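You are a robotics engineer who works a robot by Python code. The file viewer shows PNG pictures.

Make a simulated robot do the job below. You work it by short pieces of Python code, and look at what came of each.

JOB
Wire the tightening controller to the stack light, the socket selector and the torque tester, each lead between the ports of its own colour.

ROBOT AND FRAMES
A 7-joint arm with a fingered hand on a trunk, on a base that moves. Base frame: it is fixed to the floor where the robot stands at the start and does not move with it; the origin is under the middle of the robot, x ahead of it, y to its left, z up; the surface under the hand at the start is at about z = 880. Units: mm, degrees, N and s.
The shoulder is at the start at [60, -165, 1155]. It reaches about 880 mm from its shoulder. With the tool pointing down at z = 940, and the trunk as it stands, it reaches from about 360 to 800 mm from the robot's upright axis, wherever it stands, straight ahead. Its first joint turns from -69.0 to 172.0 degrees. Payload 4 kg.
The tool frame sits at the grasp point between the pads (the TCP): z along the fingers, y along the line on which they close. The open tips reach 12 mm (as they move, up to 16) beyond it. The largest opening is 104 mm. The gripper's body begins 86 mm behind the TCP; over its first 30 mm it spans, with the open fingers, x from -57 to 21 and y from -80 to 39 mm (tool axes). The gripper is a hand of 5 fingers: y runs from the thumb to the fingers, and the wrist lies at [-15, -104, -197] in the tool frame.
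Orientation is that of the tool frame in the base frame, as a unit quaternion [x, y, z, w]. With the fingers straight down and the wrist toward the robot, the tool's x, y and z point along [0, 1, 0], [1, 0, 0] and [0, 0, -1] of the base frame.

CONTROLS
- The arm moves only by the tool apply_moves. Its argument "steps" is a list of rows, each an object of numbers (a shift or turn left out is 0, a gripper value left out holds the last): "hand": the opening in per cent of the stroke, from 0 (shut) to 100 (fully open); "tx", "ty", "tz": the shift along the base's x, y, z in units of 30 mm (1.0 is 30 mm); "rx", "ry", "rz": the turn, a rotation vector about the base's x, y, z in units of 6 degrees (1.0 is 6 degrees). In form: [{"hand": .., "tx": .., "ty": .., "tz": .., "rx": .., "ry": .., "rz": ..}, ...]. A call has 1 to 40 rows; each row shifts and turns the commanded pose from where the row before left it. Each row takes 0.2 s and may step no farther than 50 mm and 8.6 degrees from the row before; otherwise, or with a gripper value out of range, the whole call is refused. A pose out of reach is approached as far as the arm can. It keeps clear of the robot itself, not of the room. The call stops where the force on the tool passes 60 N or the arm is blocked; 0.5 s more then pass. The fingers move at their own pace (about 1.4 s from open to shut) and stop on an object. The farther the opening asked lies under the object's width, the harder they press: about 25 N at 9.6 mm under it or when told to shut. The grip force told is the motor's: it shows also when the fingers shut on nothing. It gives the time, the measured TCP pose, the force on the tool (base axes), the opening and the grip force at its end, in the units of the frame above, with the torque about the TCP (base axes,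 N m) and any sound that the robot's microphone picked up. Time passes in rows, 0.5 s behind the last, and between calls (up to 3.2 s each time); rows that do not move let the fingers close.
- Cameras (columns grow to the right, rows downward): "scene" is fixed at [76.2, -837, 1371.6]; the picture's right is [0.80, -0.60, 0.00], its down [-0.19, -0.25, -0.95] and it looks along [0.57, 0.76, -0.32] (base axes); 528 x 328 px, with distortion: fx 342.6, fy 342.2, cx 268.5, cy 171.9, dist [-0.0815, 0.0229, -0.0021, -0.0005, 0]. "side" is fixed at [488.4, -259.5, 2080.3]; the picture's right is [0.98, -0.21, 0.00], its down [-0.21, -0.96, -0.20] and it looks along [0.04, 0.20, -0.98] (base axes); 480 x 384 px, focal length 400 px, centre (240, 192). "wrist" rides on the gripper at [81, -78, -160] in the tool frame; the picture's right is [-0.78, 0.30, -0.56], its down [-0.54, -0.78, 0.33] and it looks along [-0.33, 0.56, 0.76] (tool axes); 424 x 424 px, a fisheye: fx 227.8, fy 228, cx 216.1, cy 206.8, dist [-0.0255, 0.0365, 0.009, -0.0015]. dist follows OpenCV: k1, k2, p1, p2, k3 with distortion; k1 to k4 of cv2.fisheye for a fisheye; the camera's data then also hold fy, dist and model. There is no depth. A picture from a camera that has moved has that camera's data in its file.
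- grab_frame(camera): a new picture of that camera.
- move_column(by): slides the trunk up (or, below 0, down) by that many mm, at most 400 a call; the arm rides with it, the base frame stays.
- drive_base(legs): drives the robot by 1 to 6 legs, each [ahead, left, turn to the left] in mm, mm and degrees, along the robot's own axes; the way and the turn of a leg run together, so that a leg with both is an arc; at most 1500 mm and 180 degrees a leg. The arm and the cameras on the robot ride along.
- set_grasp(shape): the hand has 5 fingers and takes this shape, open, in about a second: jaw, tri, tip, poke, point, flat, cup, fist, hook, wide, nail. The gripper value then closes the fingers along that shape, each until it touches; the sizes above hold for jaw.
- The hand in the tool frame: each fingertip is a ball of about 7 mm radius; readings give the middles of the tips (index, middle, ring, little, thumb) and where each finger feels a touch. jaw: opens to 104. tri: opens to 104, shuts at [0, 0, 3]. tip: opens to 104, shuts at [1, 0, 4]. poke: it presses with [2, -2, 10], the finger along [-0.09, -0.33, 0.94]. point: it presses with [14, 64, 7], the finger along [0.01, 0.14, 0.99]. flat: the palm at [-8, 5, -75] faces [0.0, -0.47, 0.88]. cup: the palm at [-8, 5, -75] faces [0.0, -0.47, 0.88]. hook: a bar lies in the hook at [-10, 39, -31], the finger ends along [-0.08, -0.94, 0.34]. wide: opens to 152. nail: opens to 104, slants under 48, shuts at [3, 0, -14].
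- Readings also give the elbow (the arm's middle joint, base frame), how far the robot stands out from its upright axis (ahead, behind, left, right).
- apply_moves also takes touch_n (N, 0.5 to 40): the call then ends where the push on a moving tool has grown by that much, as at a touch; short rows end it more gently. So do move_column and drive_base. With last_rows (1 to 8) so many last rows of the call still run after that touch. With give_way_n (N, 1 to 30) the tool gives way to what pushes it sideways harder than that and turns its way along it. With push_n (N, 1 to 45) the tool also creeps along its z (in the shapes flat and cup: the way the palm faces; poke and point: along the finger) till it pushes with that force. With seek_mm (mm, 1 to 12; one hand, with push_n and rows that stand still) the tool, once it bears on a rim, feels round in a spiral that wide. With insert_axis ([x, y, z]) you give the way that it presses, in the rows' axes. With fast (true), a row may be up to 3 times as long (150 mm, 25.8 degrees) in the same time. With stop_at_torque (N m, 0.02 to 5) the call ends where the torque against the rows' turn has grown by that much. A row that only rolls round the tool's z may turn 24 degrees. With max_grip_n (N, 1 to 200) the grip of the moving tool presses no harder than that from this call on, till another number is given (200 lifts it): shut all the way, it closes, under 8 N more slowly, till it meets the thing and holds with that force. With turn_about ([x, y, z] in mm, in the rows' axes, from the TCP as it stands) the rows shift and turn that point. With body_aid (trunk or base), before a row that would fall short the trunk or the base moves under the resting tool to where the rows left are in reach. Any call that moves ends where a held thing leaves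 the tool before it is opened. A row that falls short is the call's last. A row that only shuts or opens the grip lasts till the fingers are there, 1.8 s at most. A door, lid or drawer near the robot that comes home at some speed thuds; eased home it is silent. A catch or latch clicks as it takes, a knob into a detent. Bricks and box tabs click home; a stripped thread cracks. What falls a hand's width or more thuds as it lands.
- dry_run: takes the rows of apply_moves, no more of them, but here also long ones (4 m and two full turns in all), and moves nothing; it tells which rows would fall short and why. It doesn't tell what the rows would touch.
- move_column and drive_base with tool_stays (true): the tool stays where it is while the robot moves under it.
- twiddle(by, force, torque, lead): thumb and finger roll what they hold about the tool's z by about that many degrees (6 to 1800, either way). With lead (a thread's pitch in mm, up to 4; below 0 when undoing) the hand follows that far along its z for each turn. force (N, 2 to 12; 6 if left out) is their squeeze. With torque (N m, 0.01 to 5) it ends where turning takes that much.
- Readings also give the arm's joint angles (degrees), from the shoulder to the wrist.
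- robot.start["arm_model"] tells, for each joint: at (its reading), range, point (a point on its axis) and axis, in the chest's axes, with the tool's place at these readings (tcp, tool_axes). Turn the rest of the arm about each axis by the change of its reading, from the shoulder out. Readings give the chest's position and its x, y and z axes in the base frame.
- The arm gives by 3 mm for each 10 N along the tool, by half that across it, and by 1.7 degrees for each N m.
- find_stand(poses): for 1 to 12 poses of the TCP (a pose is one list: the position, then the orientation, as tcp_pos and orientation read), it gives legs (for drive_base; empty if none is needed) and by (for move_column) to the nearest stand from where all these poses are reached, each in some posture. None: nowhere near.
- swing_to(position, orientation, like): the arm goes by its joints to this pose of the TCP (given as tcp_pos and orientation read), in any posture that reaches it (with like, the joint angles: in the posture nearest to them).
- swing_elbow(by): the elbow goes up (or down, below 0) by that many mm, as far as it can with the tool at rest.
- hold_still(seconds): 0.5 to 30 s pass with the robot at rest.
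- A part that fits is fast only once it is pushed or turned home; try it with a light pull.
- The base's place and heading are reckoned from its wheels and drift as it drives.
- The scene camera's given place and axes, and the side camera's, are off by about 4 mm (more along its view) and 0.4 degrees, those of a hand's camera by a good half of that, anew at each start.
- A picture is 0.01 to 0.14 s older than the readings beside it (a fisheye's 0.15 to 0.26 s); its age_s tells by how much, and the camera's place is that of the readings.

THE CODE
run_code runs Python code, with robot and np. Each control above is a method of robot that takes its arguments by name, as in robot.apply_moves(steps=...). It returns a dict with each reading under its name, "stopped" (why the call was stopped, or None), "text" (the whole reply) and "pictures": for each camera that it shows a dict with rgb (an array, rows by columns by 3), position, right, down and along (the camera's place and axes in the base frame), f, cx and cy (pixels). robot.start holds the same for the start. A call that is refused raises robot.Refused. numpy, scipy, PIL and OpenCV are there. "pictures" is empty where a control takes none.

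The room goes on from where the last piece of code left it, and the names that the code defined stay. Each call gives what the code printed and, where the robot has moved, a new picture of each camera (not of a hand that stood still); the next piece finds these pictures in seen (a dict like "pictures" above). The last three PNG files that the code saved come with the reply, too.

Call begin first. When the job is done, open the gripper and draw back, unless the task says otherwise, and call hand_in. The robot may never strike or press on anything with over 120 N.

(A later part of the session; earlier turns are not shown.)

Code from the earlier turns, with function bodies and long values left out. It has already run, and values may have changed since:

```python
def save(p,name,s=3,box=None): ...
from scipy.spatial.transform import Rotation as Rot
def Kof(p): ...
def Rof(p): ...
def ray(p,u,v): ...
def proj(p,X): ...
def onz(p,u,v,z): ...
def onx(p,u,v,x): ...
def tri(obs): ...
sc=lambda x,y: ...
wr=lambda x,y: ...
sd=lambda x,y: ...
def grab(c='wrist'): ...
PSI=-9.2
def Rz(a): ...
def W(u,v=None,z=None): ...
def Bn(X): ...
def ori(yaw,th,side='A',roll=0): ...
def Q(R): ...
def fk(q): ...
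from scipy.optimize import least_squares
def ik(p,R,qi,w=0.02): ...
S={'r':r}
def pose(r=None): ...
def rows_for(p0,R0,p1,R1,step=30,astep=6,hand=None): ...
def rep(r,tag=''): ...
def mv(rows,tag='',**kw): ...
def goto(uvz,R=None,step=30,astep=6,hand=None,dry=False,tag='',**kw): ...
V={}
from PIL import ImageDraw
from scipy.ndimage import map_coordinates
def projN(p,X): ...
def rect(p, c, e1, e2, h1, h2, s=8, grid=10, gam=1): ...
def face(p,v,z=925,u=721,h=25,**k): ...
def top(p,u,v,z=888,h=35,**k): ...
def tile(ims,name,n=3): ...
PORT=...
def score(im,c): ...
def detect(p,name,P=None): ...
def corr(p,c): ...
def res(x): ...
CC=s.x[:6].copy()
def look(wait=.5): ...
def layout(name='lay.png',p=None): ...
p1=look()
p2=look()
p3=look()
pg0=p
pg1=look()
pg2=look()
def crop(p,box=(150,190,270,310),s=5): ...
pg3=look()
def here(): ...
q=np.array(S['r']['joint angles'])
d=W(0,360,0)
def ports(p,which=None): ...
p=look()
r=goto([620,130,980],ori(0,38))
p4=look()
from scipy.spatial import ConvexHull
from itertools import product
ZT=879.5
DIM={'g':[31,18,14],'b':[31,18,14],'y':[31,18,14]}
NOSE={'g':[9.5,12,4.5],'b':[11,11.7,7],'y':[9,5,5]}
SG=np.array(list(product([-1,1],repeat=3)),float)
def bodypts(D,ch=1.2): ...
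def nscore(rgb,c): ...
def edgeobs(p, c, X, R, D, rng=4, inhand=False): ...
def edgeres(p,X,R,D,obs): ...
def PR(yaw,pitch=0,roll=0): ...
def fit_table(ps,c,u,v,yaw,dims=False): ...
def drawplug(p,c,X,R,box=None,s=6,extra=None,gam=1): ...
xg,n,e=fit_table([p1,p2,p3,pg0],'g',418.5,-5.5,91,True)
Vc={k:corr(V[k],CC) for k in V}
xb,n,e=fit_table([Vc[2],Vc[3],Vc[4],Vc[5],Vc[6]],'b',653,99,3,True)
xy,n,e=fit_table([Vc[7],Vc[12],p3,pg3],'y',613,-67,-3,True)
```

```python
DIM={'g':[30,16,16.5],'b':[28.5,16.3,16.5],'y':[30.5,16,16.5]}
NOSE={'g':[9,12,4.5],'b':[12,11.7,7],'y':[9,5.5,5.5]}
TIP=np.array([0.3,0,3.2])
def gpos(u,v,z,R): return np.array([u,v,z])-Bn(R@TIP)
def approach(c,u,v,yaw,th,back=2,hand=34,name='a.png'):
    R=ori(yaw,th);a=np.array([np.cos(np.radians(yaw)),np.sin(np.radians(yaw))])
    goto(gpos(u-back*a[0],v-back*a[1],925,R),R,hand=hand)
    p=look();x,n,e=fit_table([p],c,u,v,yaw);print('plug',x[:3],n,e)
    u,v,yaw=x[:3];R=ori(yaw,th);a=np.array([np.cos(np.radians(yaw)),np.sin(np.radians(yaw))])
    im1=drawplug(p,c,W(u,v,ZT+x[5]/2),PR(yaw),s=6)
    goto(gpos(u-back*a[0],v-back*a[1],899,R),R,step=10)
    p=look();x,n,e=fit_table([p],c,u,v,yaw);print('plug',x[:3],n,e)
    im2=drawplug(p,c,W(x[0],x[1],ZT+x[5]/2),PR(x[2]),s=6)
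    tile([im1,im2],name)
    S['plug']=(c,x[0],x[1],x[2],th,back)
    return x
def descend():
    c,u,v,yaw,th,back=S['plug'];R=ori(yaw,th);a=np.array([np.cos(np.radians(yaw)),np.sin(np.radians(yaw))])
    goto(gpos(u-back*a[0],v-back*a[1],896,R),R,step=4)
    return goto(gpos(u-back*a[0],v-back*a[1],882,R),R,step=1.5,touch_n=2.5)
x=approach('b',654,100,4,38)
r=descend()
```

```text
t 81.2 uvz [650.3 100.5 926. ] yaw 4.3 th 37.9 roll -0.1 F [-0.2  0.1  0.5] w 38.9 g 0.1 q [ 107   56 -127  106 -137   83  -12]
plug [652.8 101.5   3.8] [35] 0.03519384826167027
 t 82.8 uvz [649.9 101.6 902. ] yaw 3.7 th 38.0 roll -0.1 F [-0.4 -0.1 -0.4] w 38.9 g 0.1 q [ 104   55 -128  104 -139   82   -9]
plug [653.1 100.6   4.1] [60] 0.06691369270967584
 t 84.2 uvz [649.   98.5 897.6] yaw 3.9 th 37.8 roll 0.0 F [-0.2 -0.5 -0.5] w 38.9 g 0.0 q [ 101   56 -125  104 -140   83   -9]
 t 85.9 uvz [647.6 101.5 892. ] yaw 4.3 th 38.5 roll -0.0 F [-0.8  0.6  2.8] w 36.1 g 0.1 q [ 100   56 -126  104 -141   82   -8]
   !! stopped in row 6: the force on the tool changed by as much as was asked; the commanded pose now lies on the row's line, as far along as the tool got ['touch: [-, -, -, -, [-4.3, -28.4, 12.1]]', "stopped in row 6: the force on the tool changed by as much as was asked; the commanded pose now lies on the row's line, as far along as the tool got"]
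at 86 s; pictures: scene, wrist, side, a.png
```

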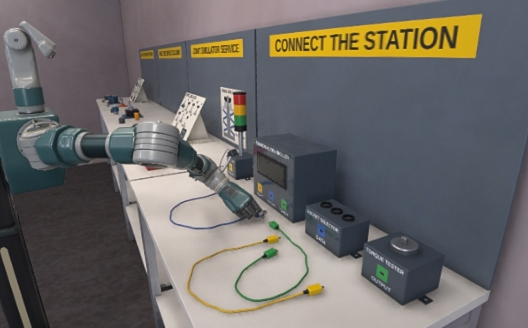

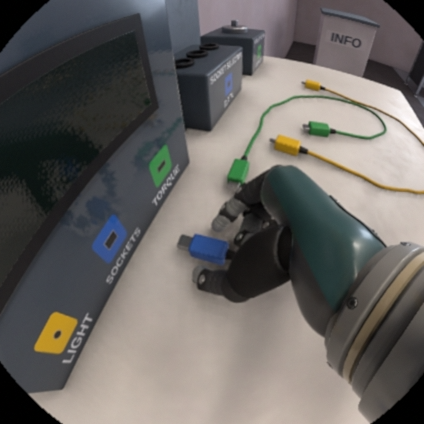

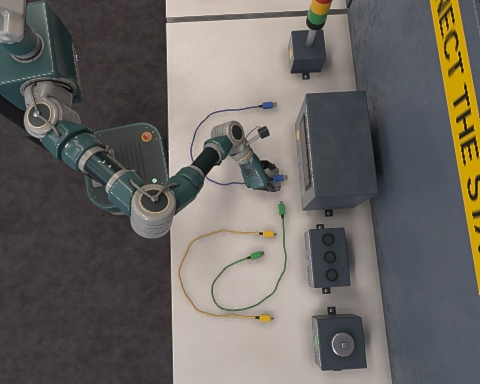

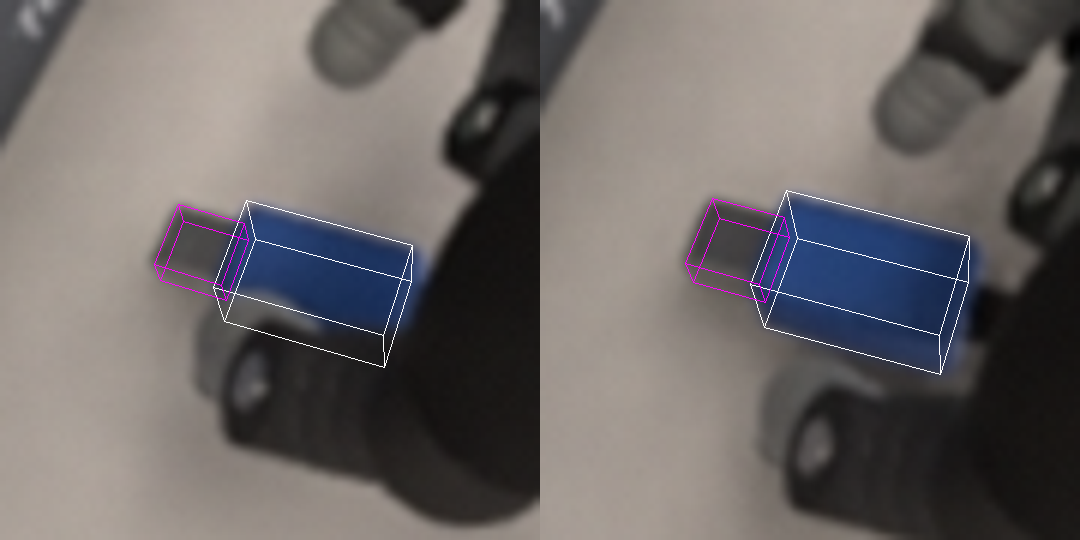

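```python
DIM['b']=[30,16.3,16.5];NOSE['b']=[11,11.7,7]
def pinch(g=25):
    mv([{'tz':0.7/30}])
    r=mv([{'hand':20},{'hand':14},{'hand':0},{}],max_grip_n=g);return r
def setdown(u,v,R=None):
    goto([u,v,903],R,step=12)
    goto([u,v,885],R,step=2,touch_n=2.5)
    mv([{'hand':32},{}])
    goto(here()+[-10,0,60],step=15)
r=pinch()
pb0=look()
goto(here()+[0,0,20],step=8)
goto([585,88,912],ori(-3,38),step=12)
pb1=look()
setdown(585,88)
goto([600,300,980],ori(0,38))
layout();tile([crop(pb0),crop(pb1)],'a.png')
```

```text
t 86.2 uvz [647.7 101.6 892.1] yaw 4.3 th 38.5 roll -0.0 F [-0.2  0.7  3.4] w 35.9 g 0.2 q [ 100   56 -126  104 -141   82   -8]
   !! None ['touch: [-, -, -, -, [-5.4, -28.0, 11.2]]']
 t 88.4 uvz [648.1 101.2 892.1] yaw 4.3 th 38.2 roll -0.2 F [0.1 0.1 0.6] w 16.5 g 24.9 q [ 101   56 -126  104 -141   82   -8]
   !! None ['touch: [[-0.2, 11.5, 3.3], -, -, -, [0.4, -6.9, 2.0]]']
 t 89.9 uvz [649.2 101.1 912.9] yaw 4.3 th 38.2 roll -0.2 F [-0.3 -0.4  0.9] w 16.4 g 24.6 q [ 104   57 -125  106 -139   84  -11]
   !! None ['touch: [[0.8, 11.0, 2.8], -, -, -, [-0.2, -7.1, 2.2]]']
 t 91.5 uvz [583.7  86.6 912.7] yaw -3.2 th 38.4 roll 0.1 F [ 0.4 -0.  -0.1] w 16.4 g 25.2 q [ 104   62 -124  116 -139   94   -3]
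   !! None ['touch: [[0.4, 11.5, 2.4], -, -, -, [0.1, -7.6, 2.4]]']
 t 92.7 uvz [586.3  87.3 901.7] yaw -3.2 th 38.3 roll 0.0 F [-1.  -0.1 -0.2] w 16.4 g 24.8 q [ 102   61 -125  116 -139   94   -2]
   !! None ['touch: [[0.6, 10.8, 2.1], -, -, -, [-0.1, -7.1, 1.9]]']
 t 94.8 uvz [586.   87.9 892.3] yaw -3.2 th 38.3 roll 0.0 F [-0.   0.7  1.7] w 16.4 g 25.1 q [ 102   61 -126  115 -140   93   -1]
   !! stopped in row 8: the force on the tool changed by as much as was asked; the commanded pose now lies on the row's line, as far along as the tool got ['touch: [[1.3, 10.2, 3.1], -, -, -, [0.6, -7.6, 2.0]]', "stopped in row 8: the force on the tool changed by as much as was asked; the commanded pose now lies on the row's line, as far along as the tool got"]
 t 96.5 uvz [586.1  87.9 892.4] yaw -3.2 th 38.3 roll 0.0 F [-0.4  0.2  0.7] w 32.2 g 0.1 q [ 102   61 -126  115 -140   93   -1]
 t 97.9 uvz [576.   89.  952.5] yaw -3.0 th 38.1 roll 0.2 F [ 0.4 -0.1 -0.4] w 32.6 g 0.1 q [ 108   64 -122  120 -135   99   -7]
 t 100.0 uvz [599.8 300.4 981.2] yaw -0.3 th 37.9 roll -0.0 F [-1.1  0.4  0.2] w 32.8 g 0.0 q [ 108   28 -117  106 -115  105    7]
at 100 s; pictures: scene, wrist, side, lay.png, a.png
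```

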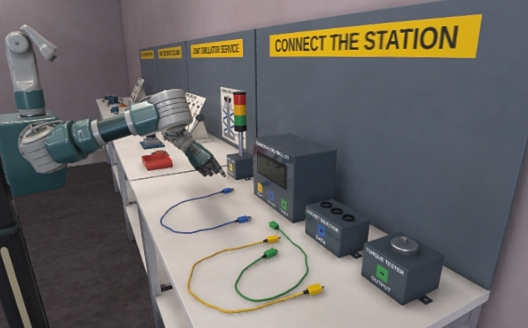

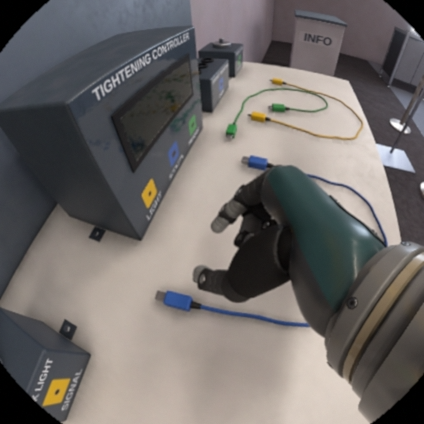

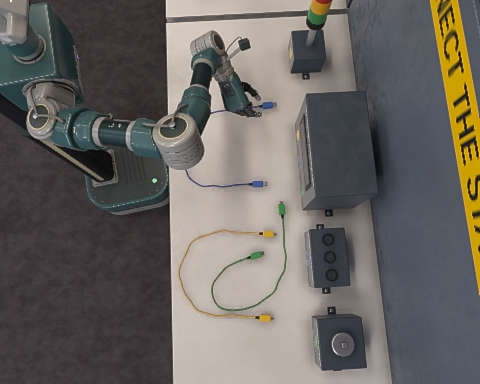

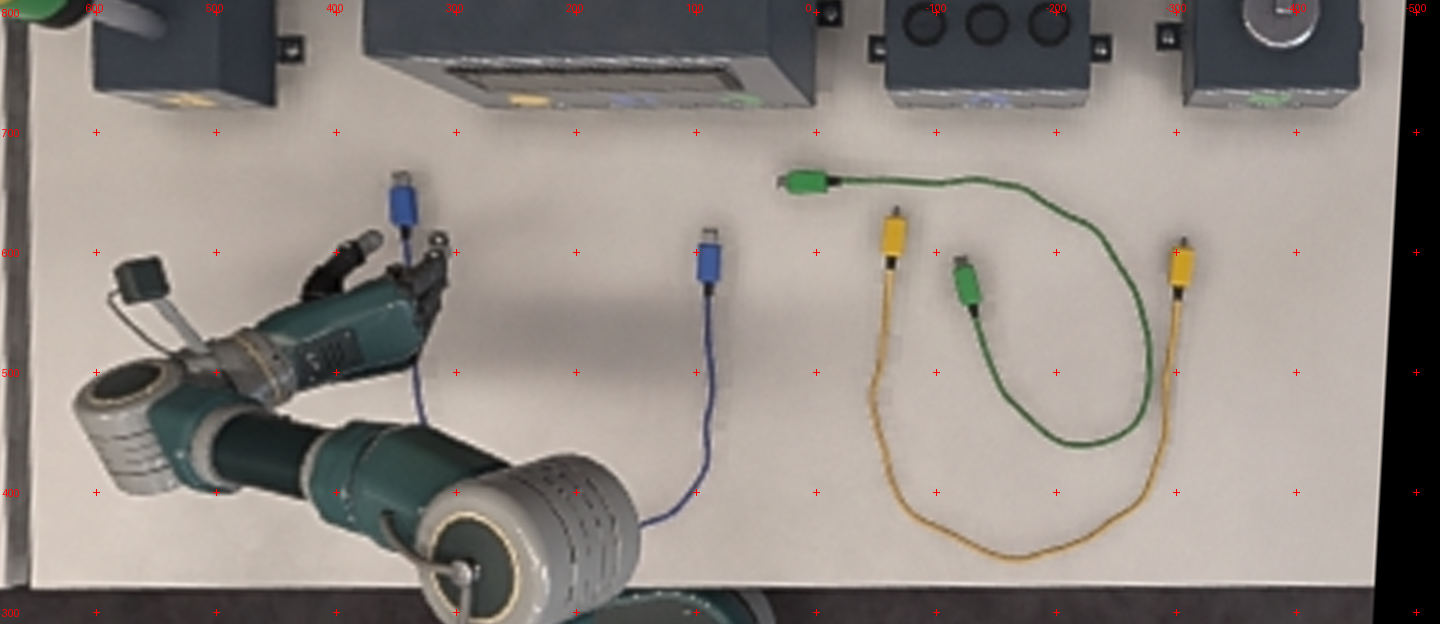

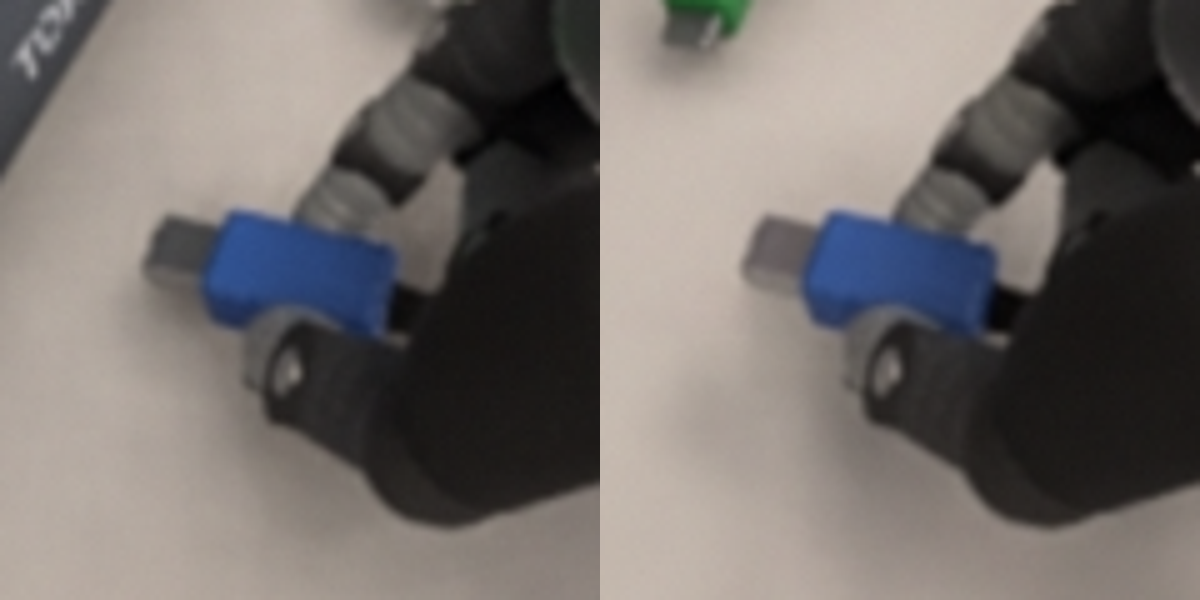

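```python
x=approach('b',636,342,3,42)
r=descend()
pa=look();xa,n,e=fit_table([pa],'b',*x[:3]);print(xa,n,e)
```

```text
t 101.1 uvz [632.5 340.5 925.4] yaw 3.1 th 42.0 roll 0.0 F [-0.6 -0.5 -0.3] w 33.4 g 0.0 q [ 101   21 -120   97 -123   99   10]
plug [635.3 340.7   4.5] [33] 0.04616966278068446
 t 102.6 uvz [630.5 340.5 901.9] yaw 4.4 th 42.0 roll -0.0 F [ 0.8 -0.8  0. ] w 33.4 g 0.1 q [  99   20 -122   97 -126   98   11]
plug [636.6 340.2   4.6] [64] 0.05592118998998785
 t 103.8 uvz [630.8 339.4 897.1] yaw 4.6 th 42.0 roll 0.1 F [-0.2  0.9  0.3] w 33.4 g 0.1 q [  98   20 -122   97 -126   97   11]
 t 105.7 uvz [631.6 340.3 890.8] yaw 4.6 th 42.0 roll 0.1 F [ 0.2 -0.4  1.3] w 34.3 g 0.1 q [  98   20 -122   96 -126   97   11]
   !! stopped in row 7: the force on the tool changed by as much as was asked; the commanded pose now lies on the row's line, as far along as the tool got ['touch: [-, -, -, -, [-4.8, -28.5, 11.1]]', "stopped in row 7: the force on the tool changed by as much as was asked; the commanded pose now lies on the row's line, as far along as the tool got"]
[636.4 340.1   4.4  30.   16.3  16.5] [86] 0.07544949050407013
at 106 s; pictures: scene, wrist, side, a.png
```

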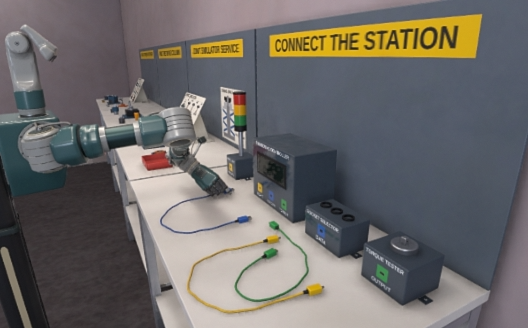

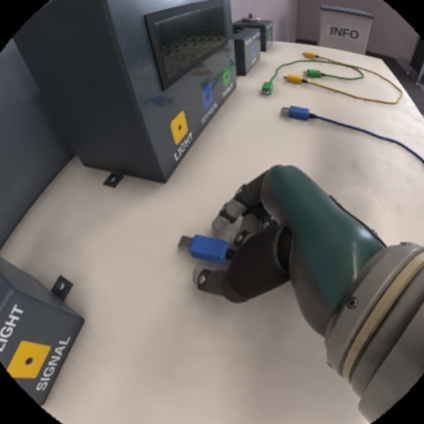

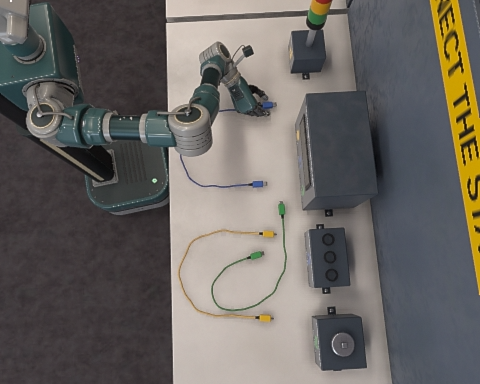

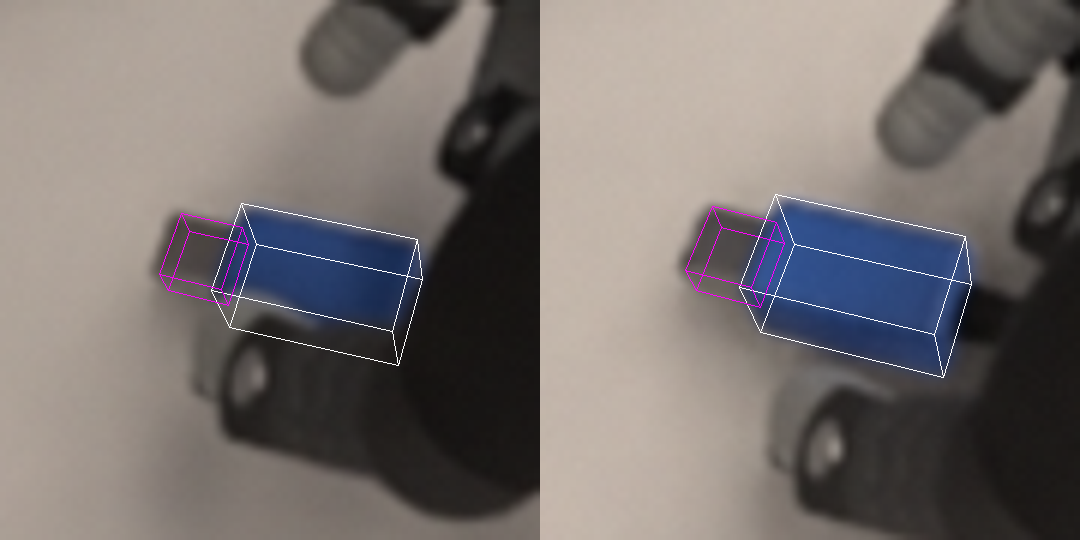

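```python
NOSE['b']=[12,11.7,7]
r=pinch()
def camtool(p):
    # tool pose consistent with the picture's camera data
    return pose(p['r'])
def record(c,u,v,yaw):
    p=look();x,n,e=fit_table([p],c,u,v,yaw);pt,Rt=camtool(p)
    X=W(x[0],x[1],ZT+x[5]/2);R=PR(x[2])
    S['hold']=dict(c=c,X=Rt.T@(X-pt),R=Rt.T@R,p=p);print('held',x[:3],n,round(e,2),'in tool',S['hold']['X'])
    return drawplug(p,c,X,R)
def held(p=None):
    pt,Rt=pose(p['r'] if p else None);h=S['hold'];return pt+Rt@h['X'],Rt@h['R']
def nosetip(p=None):
    X,R=held(p);c=S['hold']['c'];return X+R[:,0]*(DIM[c][0]/2+NOSE[c][0])
def plug_to(uvz,yaw=0,pitch=0,roll=0,**kw):
    h=S['hold'];c=h['c'];R=PR(yaw,pitch,roll);X=W(uvz)-R[:,0]*(DIM[c][0]/2+NOSE[c][0])
    Rt=R@h['R'].T;return goto(Bn(X-Rt@h['X']),Rt,**kw)
i0=record('b',*xa[:3])
goto(here()+[0,0,40],step=10)
plug_to([660,200,940],step=20)
plug_to([685,137,924],step=15)
p=look();ports(p)
tile([i0,drawplug(p,'b',*held(p))],'a.png');save(p,'b.png',3)
```

```text
t 106.4 uvz [631.6 340.4 890.9] yaw 4.4 th 42.0 roll -0.0 F [0.6 0.1 1.4] w 33.7 g 0.1 q [  98   20 -122   96 -126   97   11]
   !! None ['touch: [-, -, -, -, [-4.5, -28.0, 12.1]]']
 t 108.0 uvz [632.7 340.4 892.8] yaw 4.6 th 42.0 roll 0.1 F [-0.1  0.3  0.3] w 15.7 g 25.4 q [  98   20 -122   96 -126   97   11]
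   !! None ['touch: [[1.1, 8.9, 2.9], -, -, -, [-0.6, -9.1, 1.7]]']
held [637.2 341.9   6.4] [47] 0.04 in tool [-0.  -1.1  6.9]
 t 109.7 uvz [631.8 340.5 932.5] yaw 4.6 th 41.9 roll 0.1 F [ 0.   0.  -0.4] w 15.6 g 24.4 q [ 102   22 -120   99 -124   99    8]
   !! None ['touch: [[1.4, 8.2, 3.0], -, -, -, [-0.5, -9.1, 2.3]]']
 t 111.8 uvz [629.7 197.7 944.7] yaw -2.0 th 42.0 roll -0.0 F [-0.3  0.2 -0.6] w 15.6 g 25.0 q [ 107   41 -125  108 -128   97    6]
   !! None ['touch: [[0.8, 8.7, 3.5], -, -, -, [-0.1, -8.7, 1.5]]']
 t 113.3 uvz [653.  137.  928.9] yaw -2.0 th 42.1 roll -0.1 F [-0.5 -0.1 -0.7] w 15.6 g 25.3 q [ 106   48 -126  104 -134   91   -1]
   !! None ['touch: [[2.0, 8.8, 3.2], -, -, -, [0.2, -9.9, 1.4]]']
   Cy delta patch [ 1.4 -2. ] hole [ 1.5 -2.7] 1044
   Cb delta patch [-0.1 -1.9] hole [-0.1 -2.7] 1064
   Cg delta patch [-0.5 -2.3] hole [-1.  -3.1] 1061
   Sel delta patch [-7.1 -3.8] hole [-7.3 -4.5] 1242
at 114 s; pictures: scene, wrist, side, a.png, b.png
```

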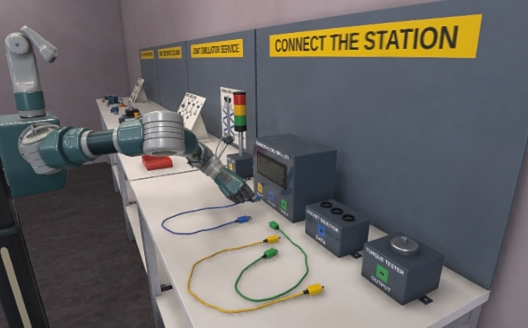

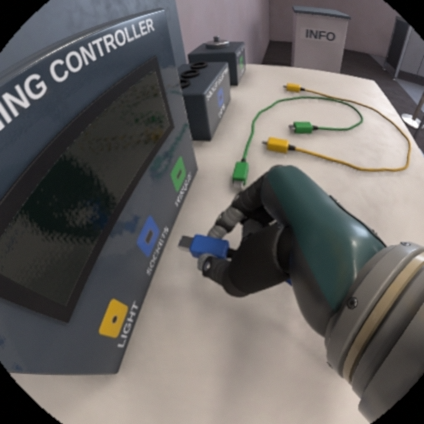

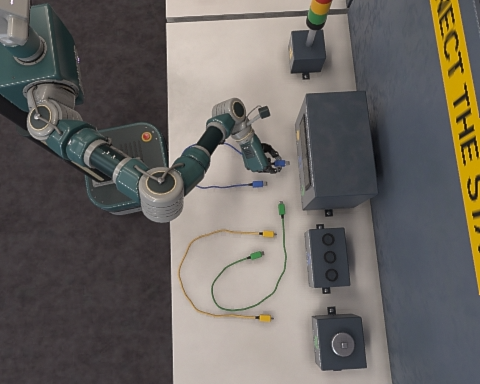

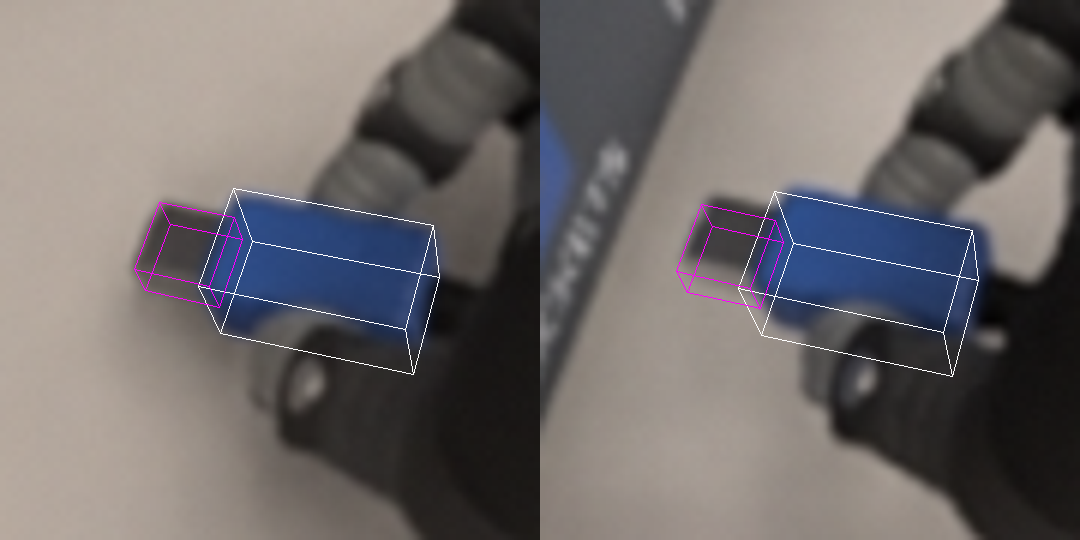

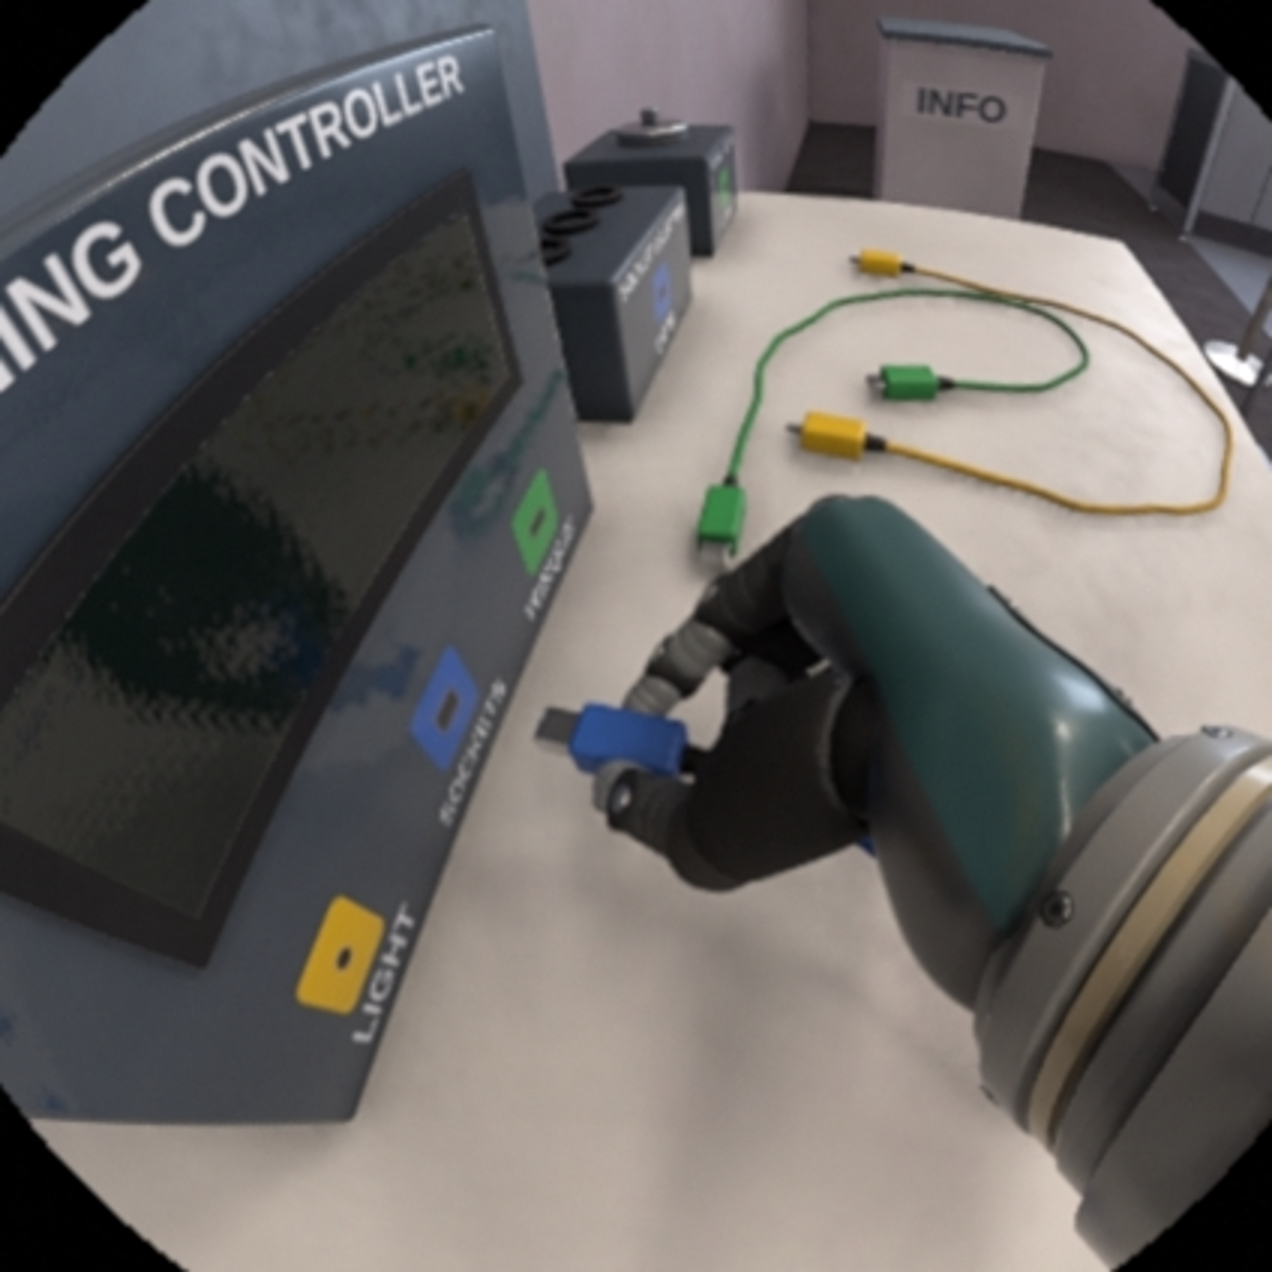

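```python
def nosepts(c):
    N=np.array(NOSE[c],float);x0=DIM[c][0]/2
    if c=='y':
        a=np.arange(12)*np.pi/6
        return np.array([[x,N[1]/2*np.cos(t),N[2]/2*np.sin(t)] for x in (x0-2,x0+N[0]) for t in a])
    return SG*(N+[2,0,0])/2+[x0+N[0]/2-1,0,0]
def noseobs(p,c,X,R,rng=2.5):
    uv=projN(p,X+nosepts(c)@R.T);H=uv[ConvexHull(uv).vertices];lum=p['rgb'].astype(float)@[.299,.587,.114]
    beq=ConvexHull(projN(p,X+bodypts(DIM[c])@R.T)).equations
    out=[];ts=np.arange(-rng,rng+.01,.25)
    for a,b in zip(H,np.roll(H,-1,0)):
        L=np.linalg.norm(b-a)
        if L<1: continue
        t=(b-a)/L;n=np.array([t[1],-t[0]])
        for f in np.arange(min(.8,L/2),L-.49,.7):
            q=a+t*f
            if (beq[:,:2]@q+beq[:,2]).max()<2: continue
            pp=q+ts[:,None]*n;pr=map_coordinates(lum,[pp[:,1],pp[:,0]],order=1)
            lo=pr[:8].min();hi=pr[-3:].mean()
            if hi-lo<18: continue
            k=np.where(pr<(hi+lo)/2)[0][-1]
            if k>=len(ts)-1: continue
            out.append((q+(ts[k]+.25*((hi+lo)/2-pr[k])/(pr[k+1]-pr[k]))*n,n))
    return out
def refit(p,sp=1.2,sa=3,nose=True,store=True,rngs=(5,4,3)):
    h=S['hold'];c=h['c'];X0,R0=held(p);x=np.zeros(6)
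    f=lambda x:(X0+R0@x[:3],R0@Rot.from_rotvec(x[3:],degrees=True).as_matrix())
    for rng in rngs:
        ob=edgeobs(p,c,*f(x),DIM[c],rng=rng);on=noseobs(p,c,*f(x),rng=min(rng,3.5)) if nose else []
        def rs(y):
            X,R=f(y);o=[edgeres(p,X,R,DIM[c],ob)/.6]
            if on:
                eq=ConvexHull(projN(p,X+nosepts(c)@R.T)).equations;E=np.array([k[0] for k in on]);o.append((E@eq[:,:2].T+eq[:,2]).max(1)/.5)
            o=np.concatenate(o);o=np.sign(o)*np.sqrt(np.log1p(o**2))*.6
            return np.r_[o,y[:3]/sp,y[3:]/sa]
        s=least_squares(rs,x);x=s.x
    X,R=f(x);pt,Rt=pose(p['r'])
    print('refit d',x[:3],'roll,pitchdown,yaw',x[3:],len(ob),len(on),'in tool',Rt.T@(X-pt))
    if store: h['X']=Rt.T@(X-pt);h['R']=Rt.T@R
    return X,R
def state(p=None):
    X,R=held(p);a=Bn(R[:,0]);print('nose',Bn(nosetip(p)),'yaw %.1f pitch %.1f roll %.1f'%(np.degrees(np.arctan2(a[1],a[0])),np.degrees(np.arcsin(a[2])),np.degrees(np.arcsin(R[2,1]))))
H0=dict(S['hold'])
refit(p);state(p)
def ctl_fit(p,ns=('Cy','Cb','Cg')):
    nom={'Cy':[0,85,0],'Cb':[0,0,0],'Cg':[0,-85,0]}
    ob=[(n,detect(p,n)) for n in ns];ob=[(n,proj(p,W((d[0]+d[1])/2))) for n,d in ob if d]
    s=least_squares(lambda x:np.r_[np.ravel([proj(p,W(x+nom[n]))-uv for n,uv in ob])/.2,(x-PORT['Cb'])/5],PORT['Cb'])
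    print('Cb at',s.x,'res',np.round(s.fun[:-3]*.2,2).tolist());return s.x
ctl_fit(p);ctl_fit(p4);ctl_fit(pb0)
tile([drawplug(p,'b',*held(p),s=10)],'a.png')
```

```text
refit d [-0.9 -1.7  0.2] roll,pitchdown,yaw [-0.1 -1.  -0.9] 45 44 in tool [-0.6  0.6  6.2]
nose [683.5 135.8 924.2] yaw -1.1 pitch 1.0 roll -0.2
Cb at [717.3 137.6 924. ] res [-0.11, -0.09, 0.01, 0.13, 0.13, -0.02]
Cb at [717.4 136.8 922.8] res [-0.04, -0.04, -0.01, 0.05, 0.05, -0.01]
Cb at [718.6 136.7 922.4] res [-0.2, -0.2, -0.02, 0.21, 0.27, 0.03]
at 114 s; pictures: a.png
```

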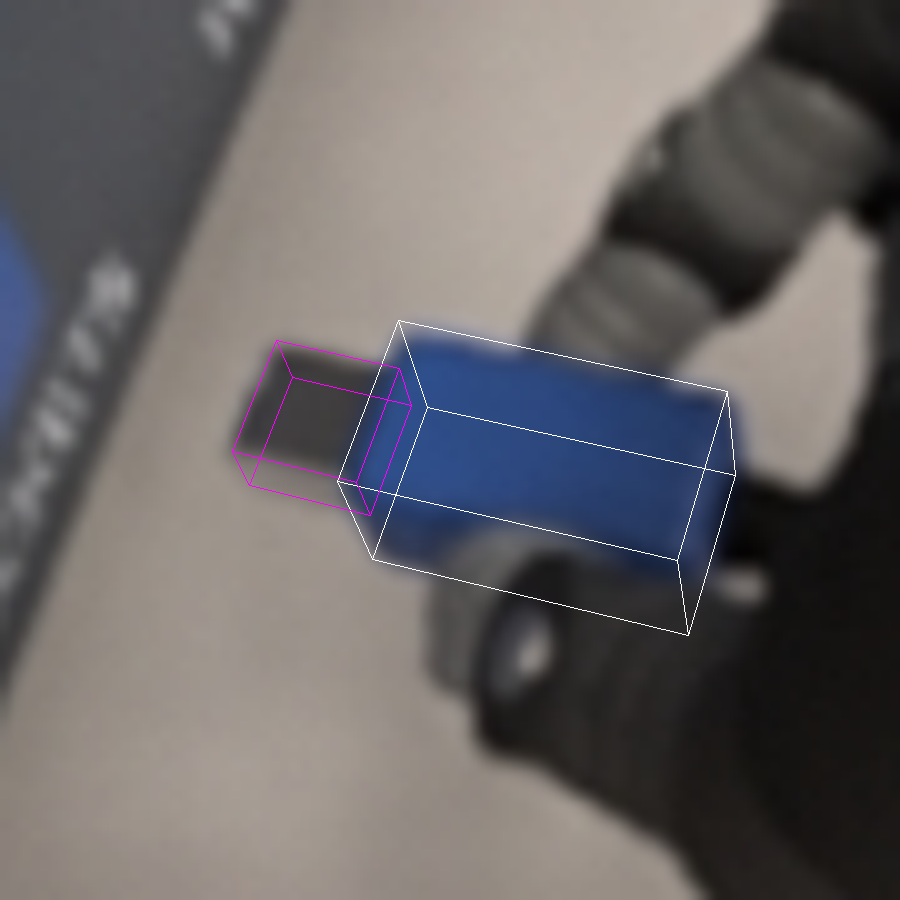

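```python
def fine(uvz,yaw=0,pitch=0,roll=0,tol=.5,n=4):
    for i in range(n):
        plug_to(uvz,yaw,pitch,roll,step=8)
        S['r']=robot.hold_still(seconds=.5)
        e=Bn(nosetip())-uvz
        if abs(e[1:]).max()<tol and abs(e[0])<1.5: break
    state()
def holebox(P,c):
    w,h={'b':(6.4,4),'g':(6.4,2.6),'y':(3,3)}[c];P=np.array(P)
    cs=[W(P+[0,a*w,b*h]) for a,b in ((1,1),(1,-1),(-1,-1),(-1,1),(1,1))]
    return [[cs[i],cs[i+1]] for i in range(4)]
fine(np.array([710,137.5,924]))
p=look();Pb=ctl_fit(p);state(p)
tile([drawplug(p,'b',*held(p),s=10,extra=holebox(Pb,'b'),gam=.7),crop({'rgb':(255*(p['rgb']/255.)**.7).astype(np.uint8)},(155,200,245,290),10)],'a.png')
```

```text
t 115.1 uvz [679.8 138.4 929.6] yaw -0.5 th 41.4 roll 0.3 F [1.4 0.7 0.8] w 15.8 g 25.2 q [ 105   47 -125   99 -133   87   -5]
   !! None ['touch: [[1.0, 8.0, 3.0], -, -, -, [-0.2, -11.1, 2.5]]']
 t 116.3 uvz [677.7 138.  930.1] yaw -0.9 th 40.5 roll 0.1 F [ 0.5 -0.4 -0.9] w 15.8 g 25.6 q [ 105   46 -125   98 -132   87   -6]
   !! None ['touch: [[0.5, 8.2, 3.4], -, -, -, [-0.1, -8.8, 1.3]]']
 t 117.4 uvz [681.2 137.8 928.6] yaw -1.1 th 40.9 roll -0.1 F [-0.2  0.2 -0.3] w 15.8 g 24.5 q [ 105   46 -125   98 -132   87   -5]
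   !! None ['touch: [[1.1, 7.9, 3.4], -, -, -, [0.0, -10.2, 1.0]]']
 t 118.7 uvz [678.4 139.2 928.8] yaw -1.1 th 41.1 roll 0.4 F [ 0.9 -0.1  0.5] w 15.8 g 25.2 q [ 105   46 -125   99 -133   87   -5]
   !! None ['touch: [[1.0, 8.5, 2.8], -, -, -, [-0.2, -9.8, 2.3]]']
nose [709.  138.7 923.6] yaw 0.0 pitch 0.1 roll 0.4
Cb at [718.5 137.7 923.5] res [-0.21, -0.18, -0.04, 0.21, 0.34, -0.02]
nose [709.  138.7 923.6] yaw 0.0 pitch 0.1 roll 0.4
at 120 s; pictures: scene, wrist, side, a.png
```

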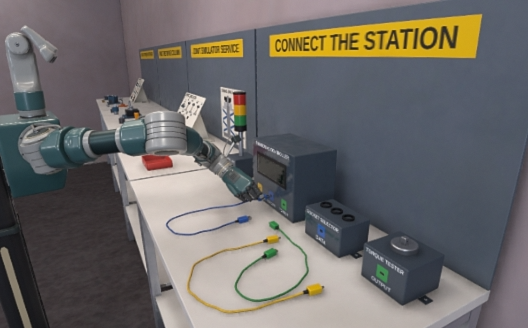

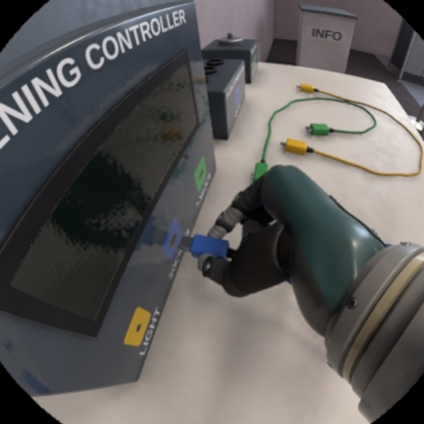

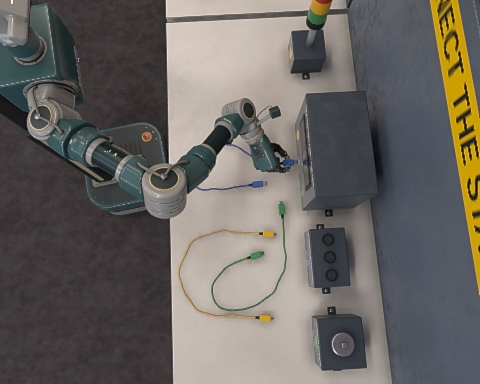

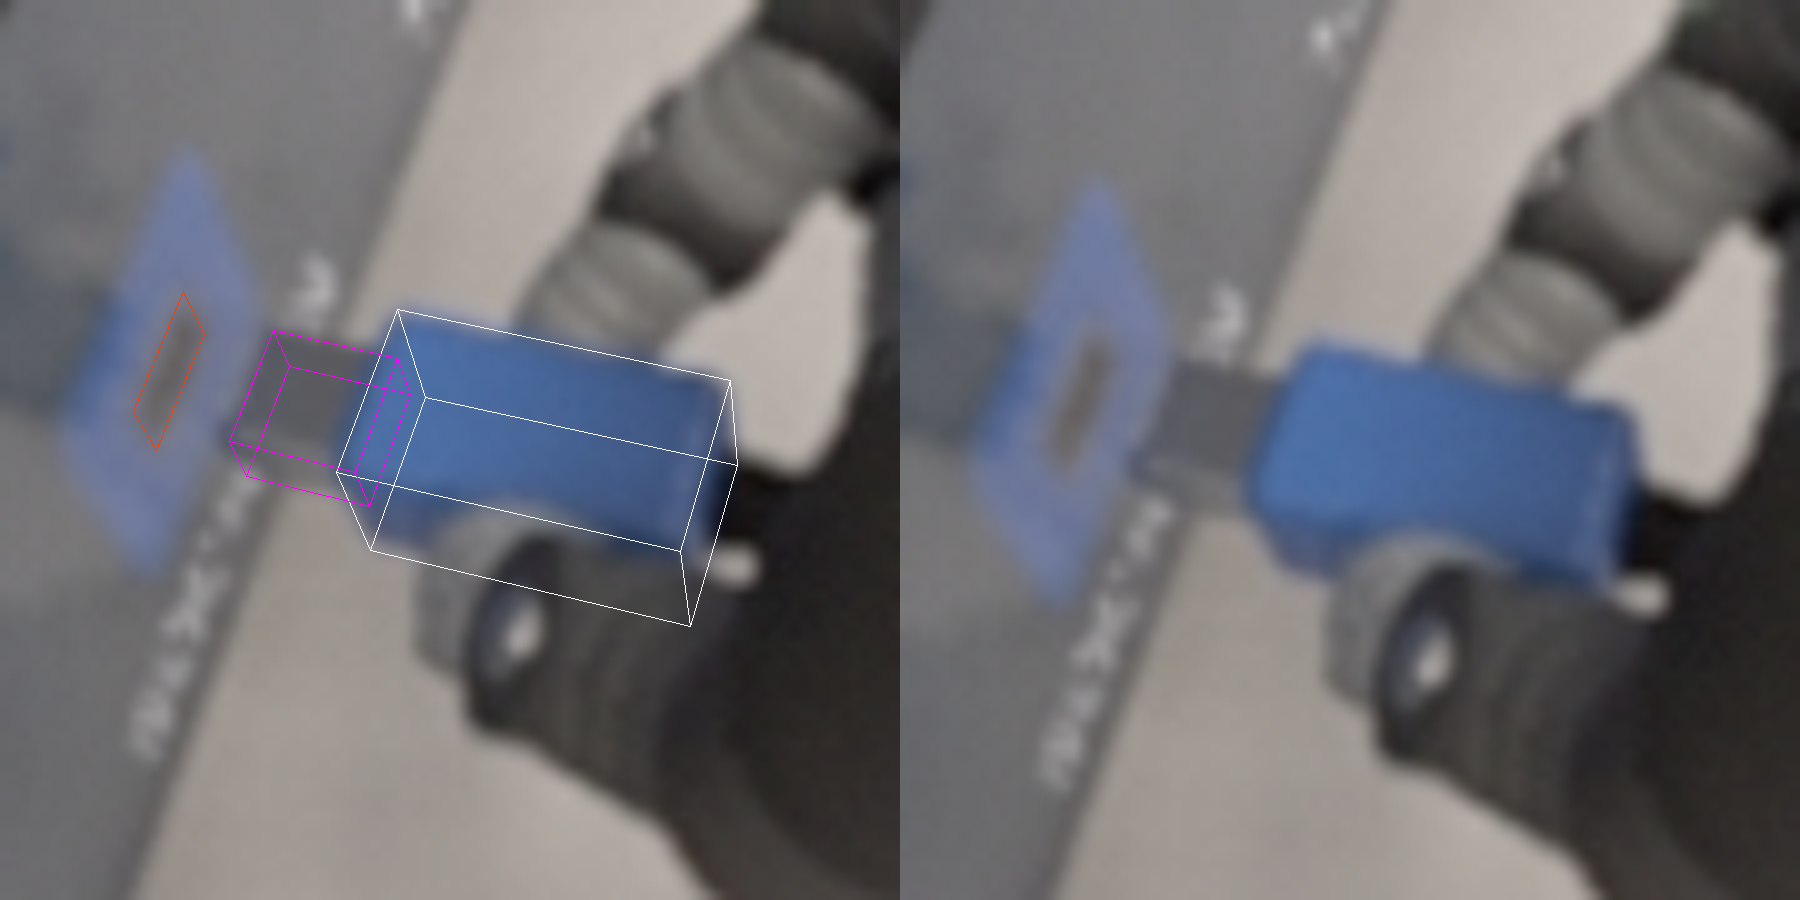

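```python
def rel(d,n=1):
    w=W(np.array(d,float))/n/30
    return [dict(tx=float(w[0]),ty=float(w[1]),tz=float(w[2])) for _ in range(n)]
def show(c,P,name='a.png',p=None):
    p=p or look();state(p)
    tile([drawplug(p,c,*held(p),s=8,extra=holebox(P,c),gam=.7),crop({'rgb':(255*(p['rgb']/255.)**.7).astype(np.uint8)},(150,200,240,290),8)],name);return p
mv(rel([4,-.7,0],2))
r=mv(rel([18,0,0],18),touch_n=3)
p=show('b',Pb)
```

```text
t 120.4 uvz [682.1 137.1 928.5] yaw -0.9 th 41.1 roll 0.5 F [ 0.2 -0.2  0.1] w 15.8 g 24.7 q [ 105   46 -125   98 -132   86   -5]
   !! None ['touch: [[1.3, 8.0, 2.4], -, -, -, [0.1, -9.9, 1.7]]']
 t 122.7 uvz [689.3 136.6 929.2] yaw -0.9 th 41.1 roll 0.5 F [ 0.3  0.1 -0.5] w 15.7 g 24.9 q [ 105   46 -125   96 -132   86   -6]
   !! stopped in row 9: the force on the tool changed by as much as was asked; the commanded pose now lies on the row's line, as far along as the tool got ['touch: [[0.6, 8.2, 2.7], -, -, -, [-0.1, -9.8, 1.4]]', "stopped in row 9: the force on the tool changed by as much as was asked; the commanded pose now lies on the row's line, as far along as the tool got"]
nose [720.  136.  924.2] yaw 0.0 pitch 0.1 roll 0.4
at 123 s; pictures: scene, wrist, side, a.png
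```

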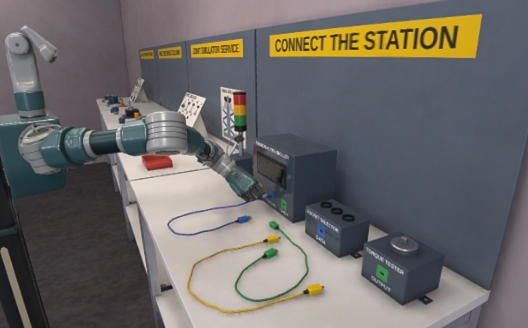

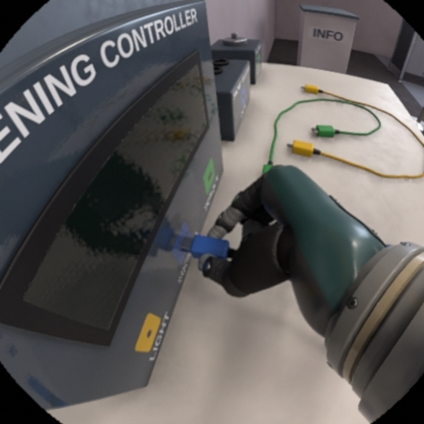

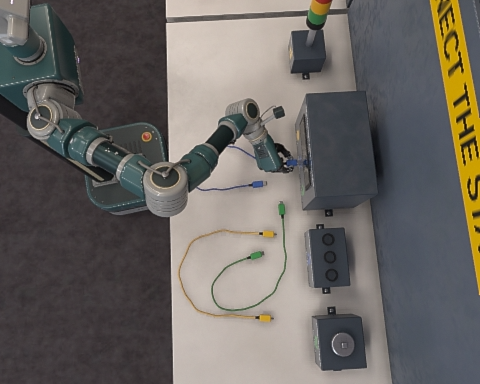

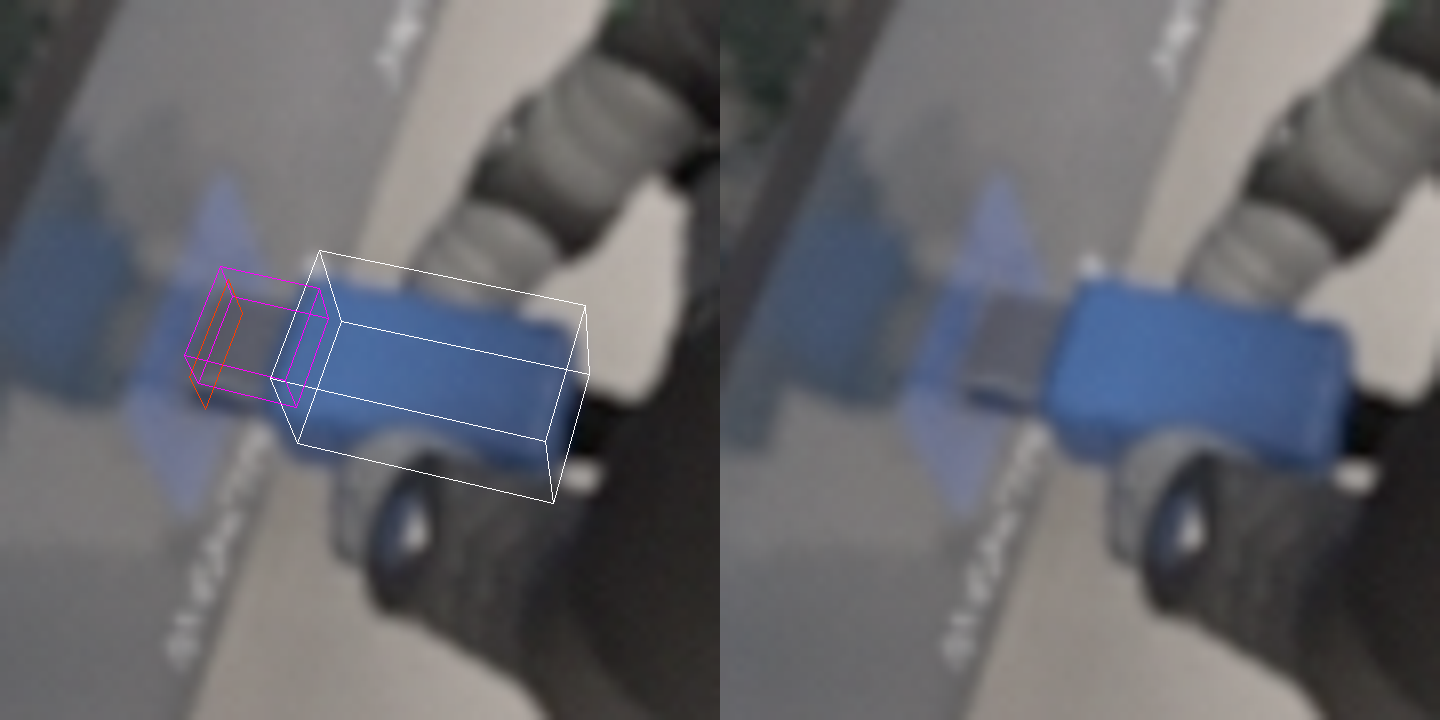

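```python
allp=[p1,p2,p3,pg0,pg1,pg2,pg3,p4,pb0,pb1,pa,p,H0['p']]
Ms=[];ts_=[]
for q_ in allp:
    pt,Rt=pose(q_['r']);Ms.append(Rot.from_matrix(Rt.T@Rof(q_).T).as_quat());ts_.append(Rt.T@(q_['position']-pt))
    print(ts_[-1],Rot.from_quat(Ms[-1]).as_rotvec(degrees=True))
MR=Rot.from_quat(Ms).mean().as_matrix();Mt=np.median(ts_,0);print(Mt)
def camtool(p):
    Rt=Rot.from_matrix(Rof(p).T).as_matrix()@MR.T;return p['position']-Rt@Mt,Rt
def held(p=None):
    pt,Rt=camtool(p) if p else pose();h=S['hold'];return pt+Rt@h['X'],Rt@h['R']
import inspect
```

```text
[  82.   -78.2 -158.9] [-39.5  37.9 143.8]
[  82.3  -78.3 -159.6] [-39.6  37.9 143.8]
[  83.7  -79.5 -160.3] [-39.6  38.1 143.9]
[  83.8  -77.7 -160.5] [-39.5  38.  144.1]
[  82.9  -78.2 -158.5] [-39.4  38.  143.8]
[  81.   -77.9 -157.7] [-39.3  37.9 143.9]
[  81.9  -79.2 -158.6] [-39.3  37.9 143.9]
[  81.5  -77.9 -157. ] [-39.4  38.1 143.8]
[  82.3  -75.6 -158. ] [-39.3  38.  143.9]
[  82.7  -78.4 -157.4] [-39.5  37.8 143.9]
[  83.3  -76.  -158.3] [-39.3  38.  143.8]
[  82.5  -79.6 -157.2] [-39.4  38.2 143.9]
[  82.5  -79.  -157.4] [-39.4  38.1 144. ]
[  82.5  -78.2 -158.3]
at 123 s; pictures: none, as the robot has not moved
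```

```python
def refit(p,sp=1.2,sa=3,nose=True,store=True,rngs=(5,4,3)):
    h=S['hold'];c=h['c'];X0,R0=held(p);x=np.zeros(6)
    f=lambda x:(X0+R0@x[:3],R0@Rot.from_rotvec(x[3:],degrees=True).as_matrix())
    for rng in rngs:
        ob=edgeobs(p,c,*f(x),DIM[c],rng=rng);on=noseobs(p,c,*f(x),rng=min(rng,3.5)) if nose else []
        def rs(y):
            X,R=f(y);o=[edgeres(p,X,R,DIM[c],ob)/.6]
            if on:
                eq=ConvexHull(projN(p,X+nosepts(c)@R.T)).equations;E=np.array([k[0] for k in on]);o.append((E@eq[:,:2].T+eq[:,2]).max(1)/.5)
            o=np.concatenate(o);o=np.sign(o)*np.sqrt(np.log1p(o**2))*.6
            return np.r_[o,y[:3]/sp,y[3:]/sa]
        s=least_squares(rs,x);x=s.x
    X,R=f(x);pt,Rt=camtool(p)
    print('refit d',x[:3],'roll,pitchdown,yaw',x[3:],len(ob),len(on),'in tool',Rt.T@(X-pt))
    if store: h['X']=Rt.T@(X-pt);h['R']=Rt.T@R
    return X,R
refit(p,nose=False,sa=.5)
Pb=ctl_fit(p,('Cy','Cg'))
p=show('b',Pb,p=p)
```

```text
refit d [ 0.1  0.9 -0.3] roll,pitchdown,yaw [-0.   0.   0.1] 47 0 in tool [-0.7 -0.3  6.5]
Cb at [719.5 138.8 923.1] res [-0.21, -0.08, 0.3, 0.12]
nose [720.8 137.8 923.3] yaw 0.1 pitch 0.1 roll 0.3
at 123 s; pictures: a.png
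```

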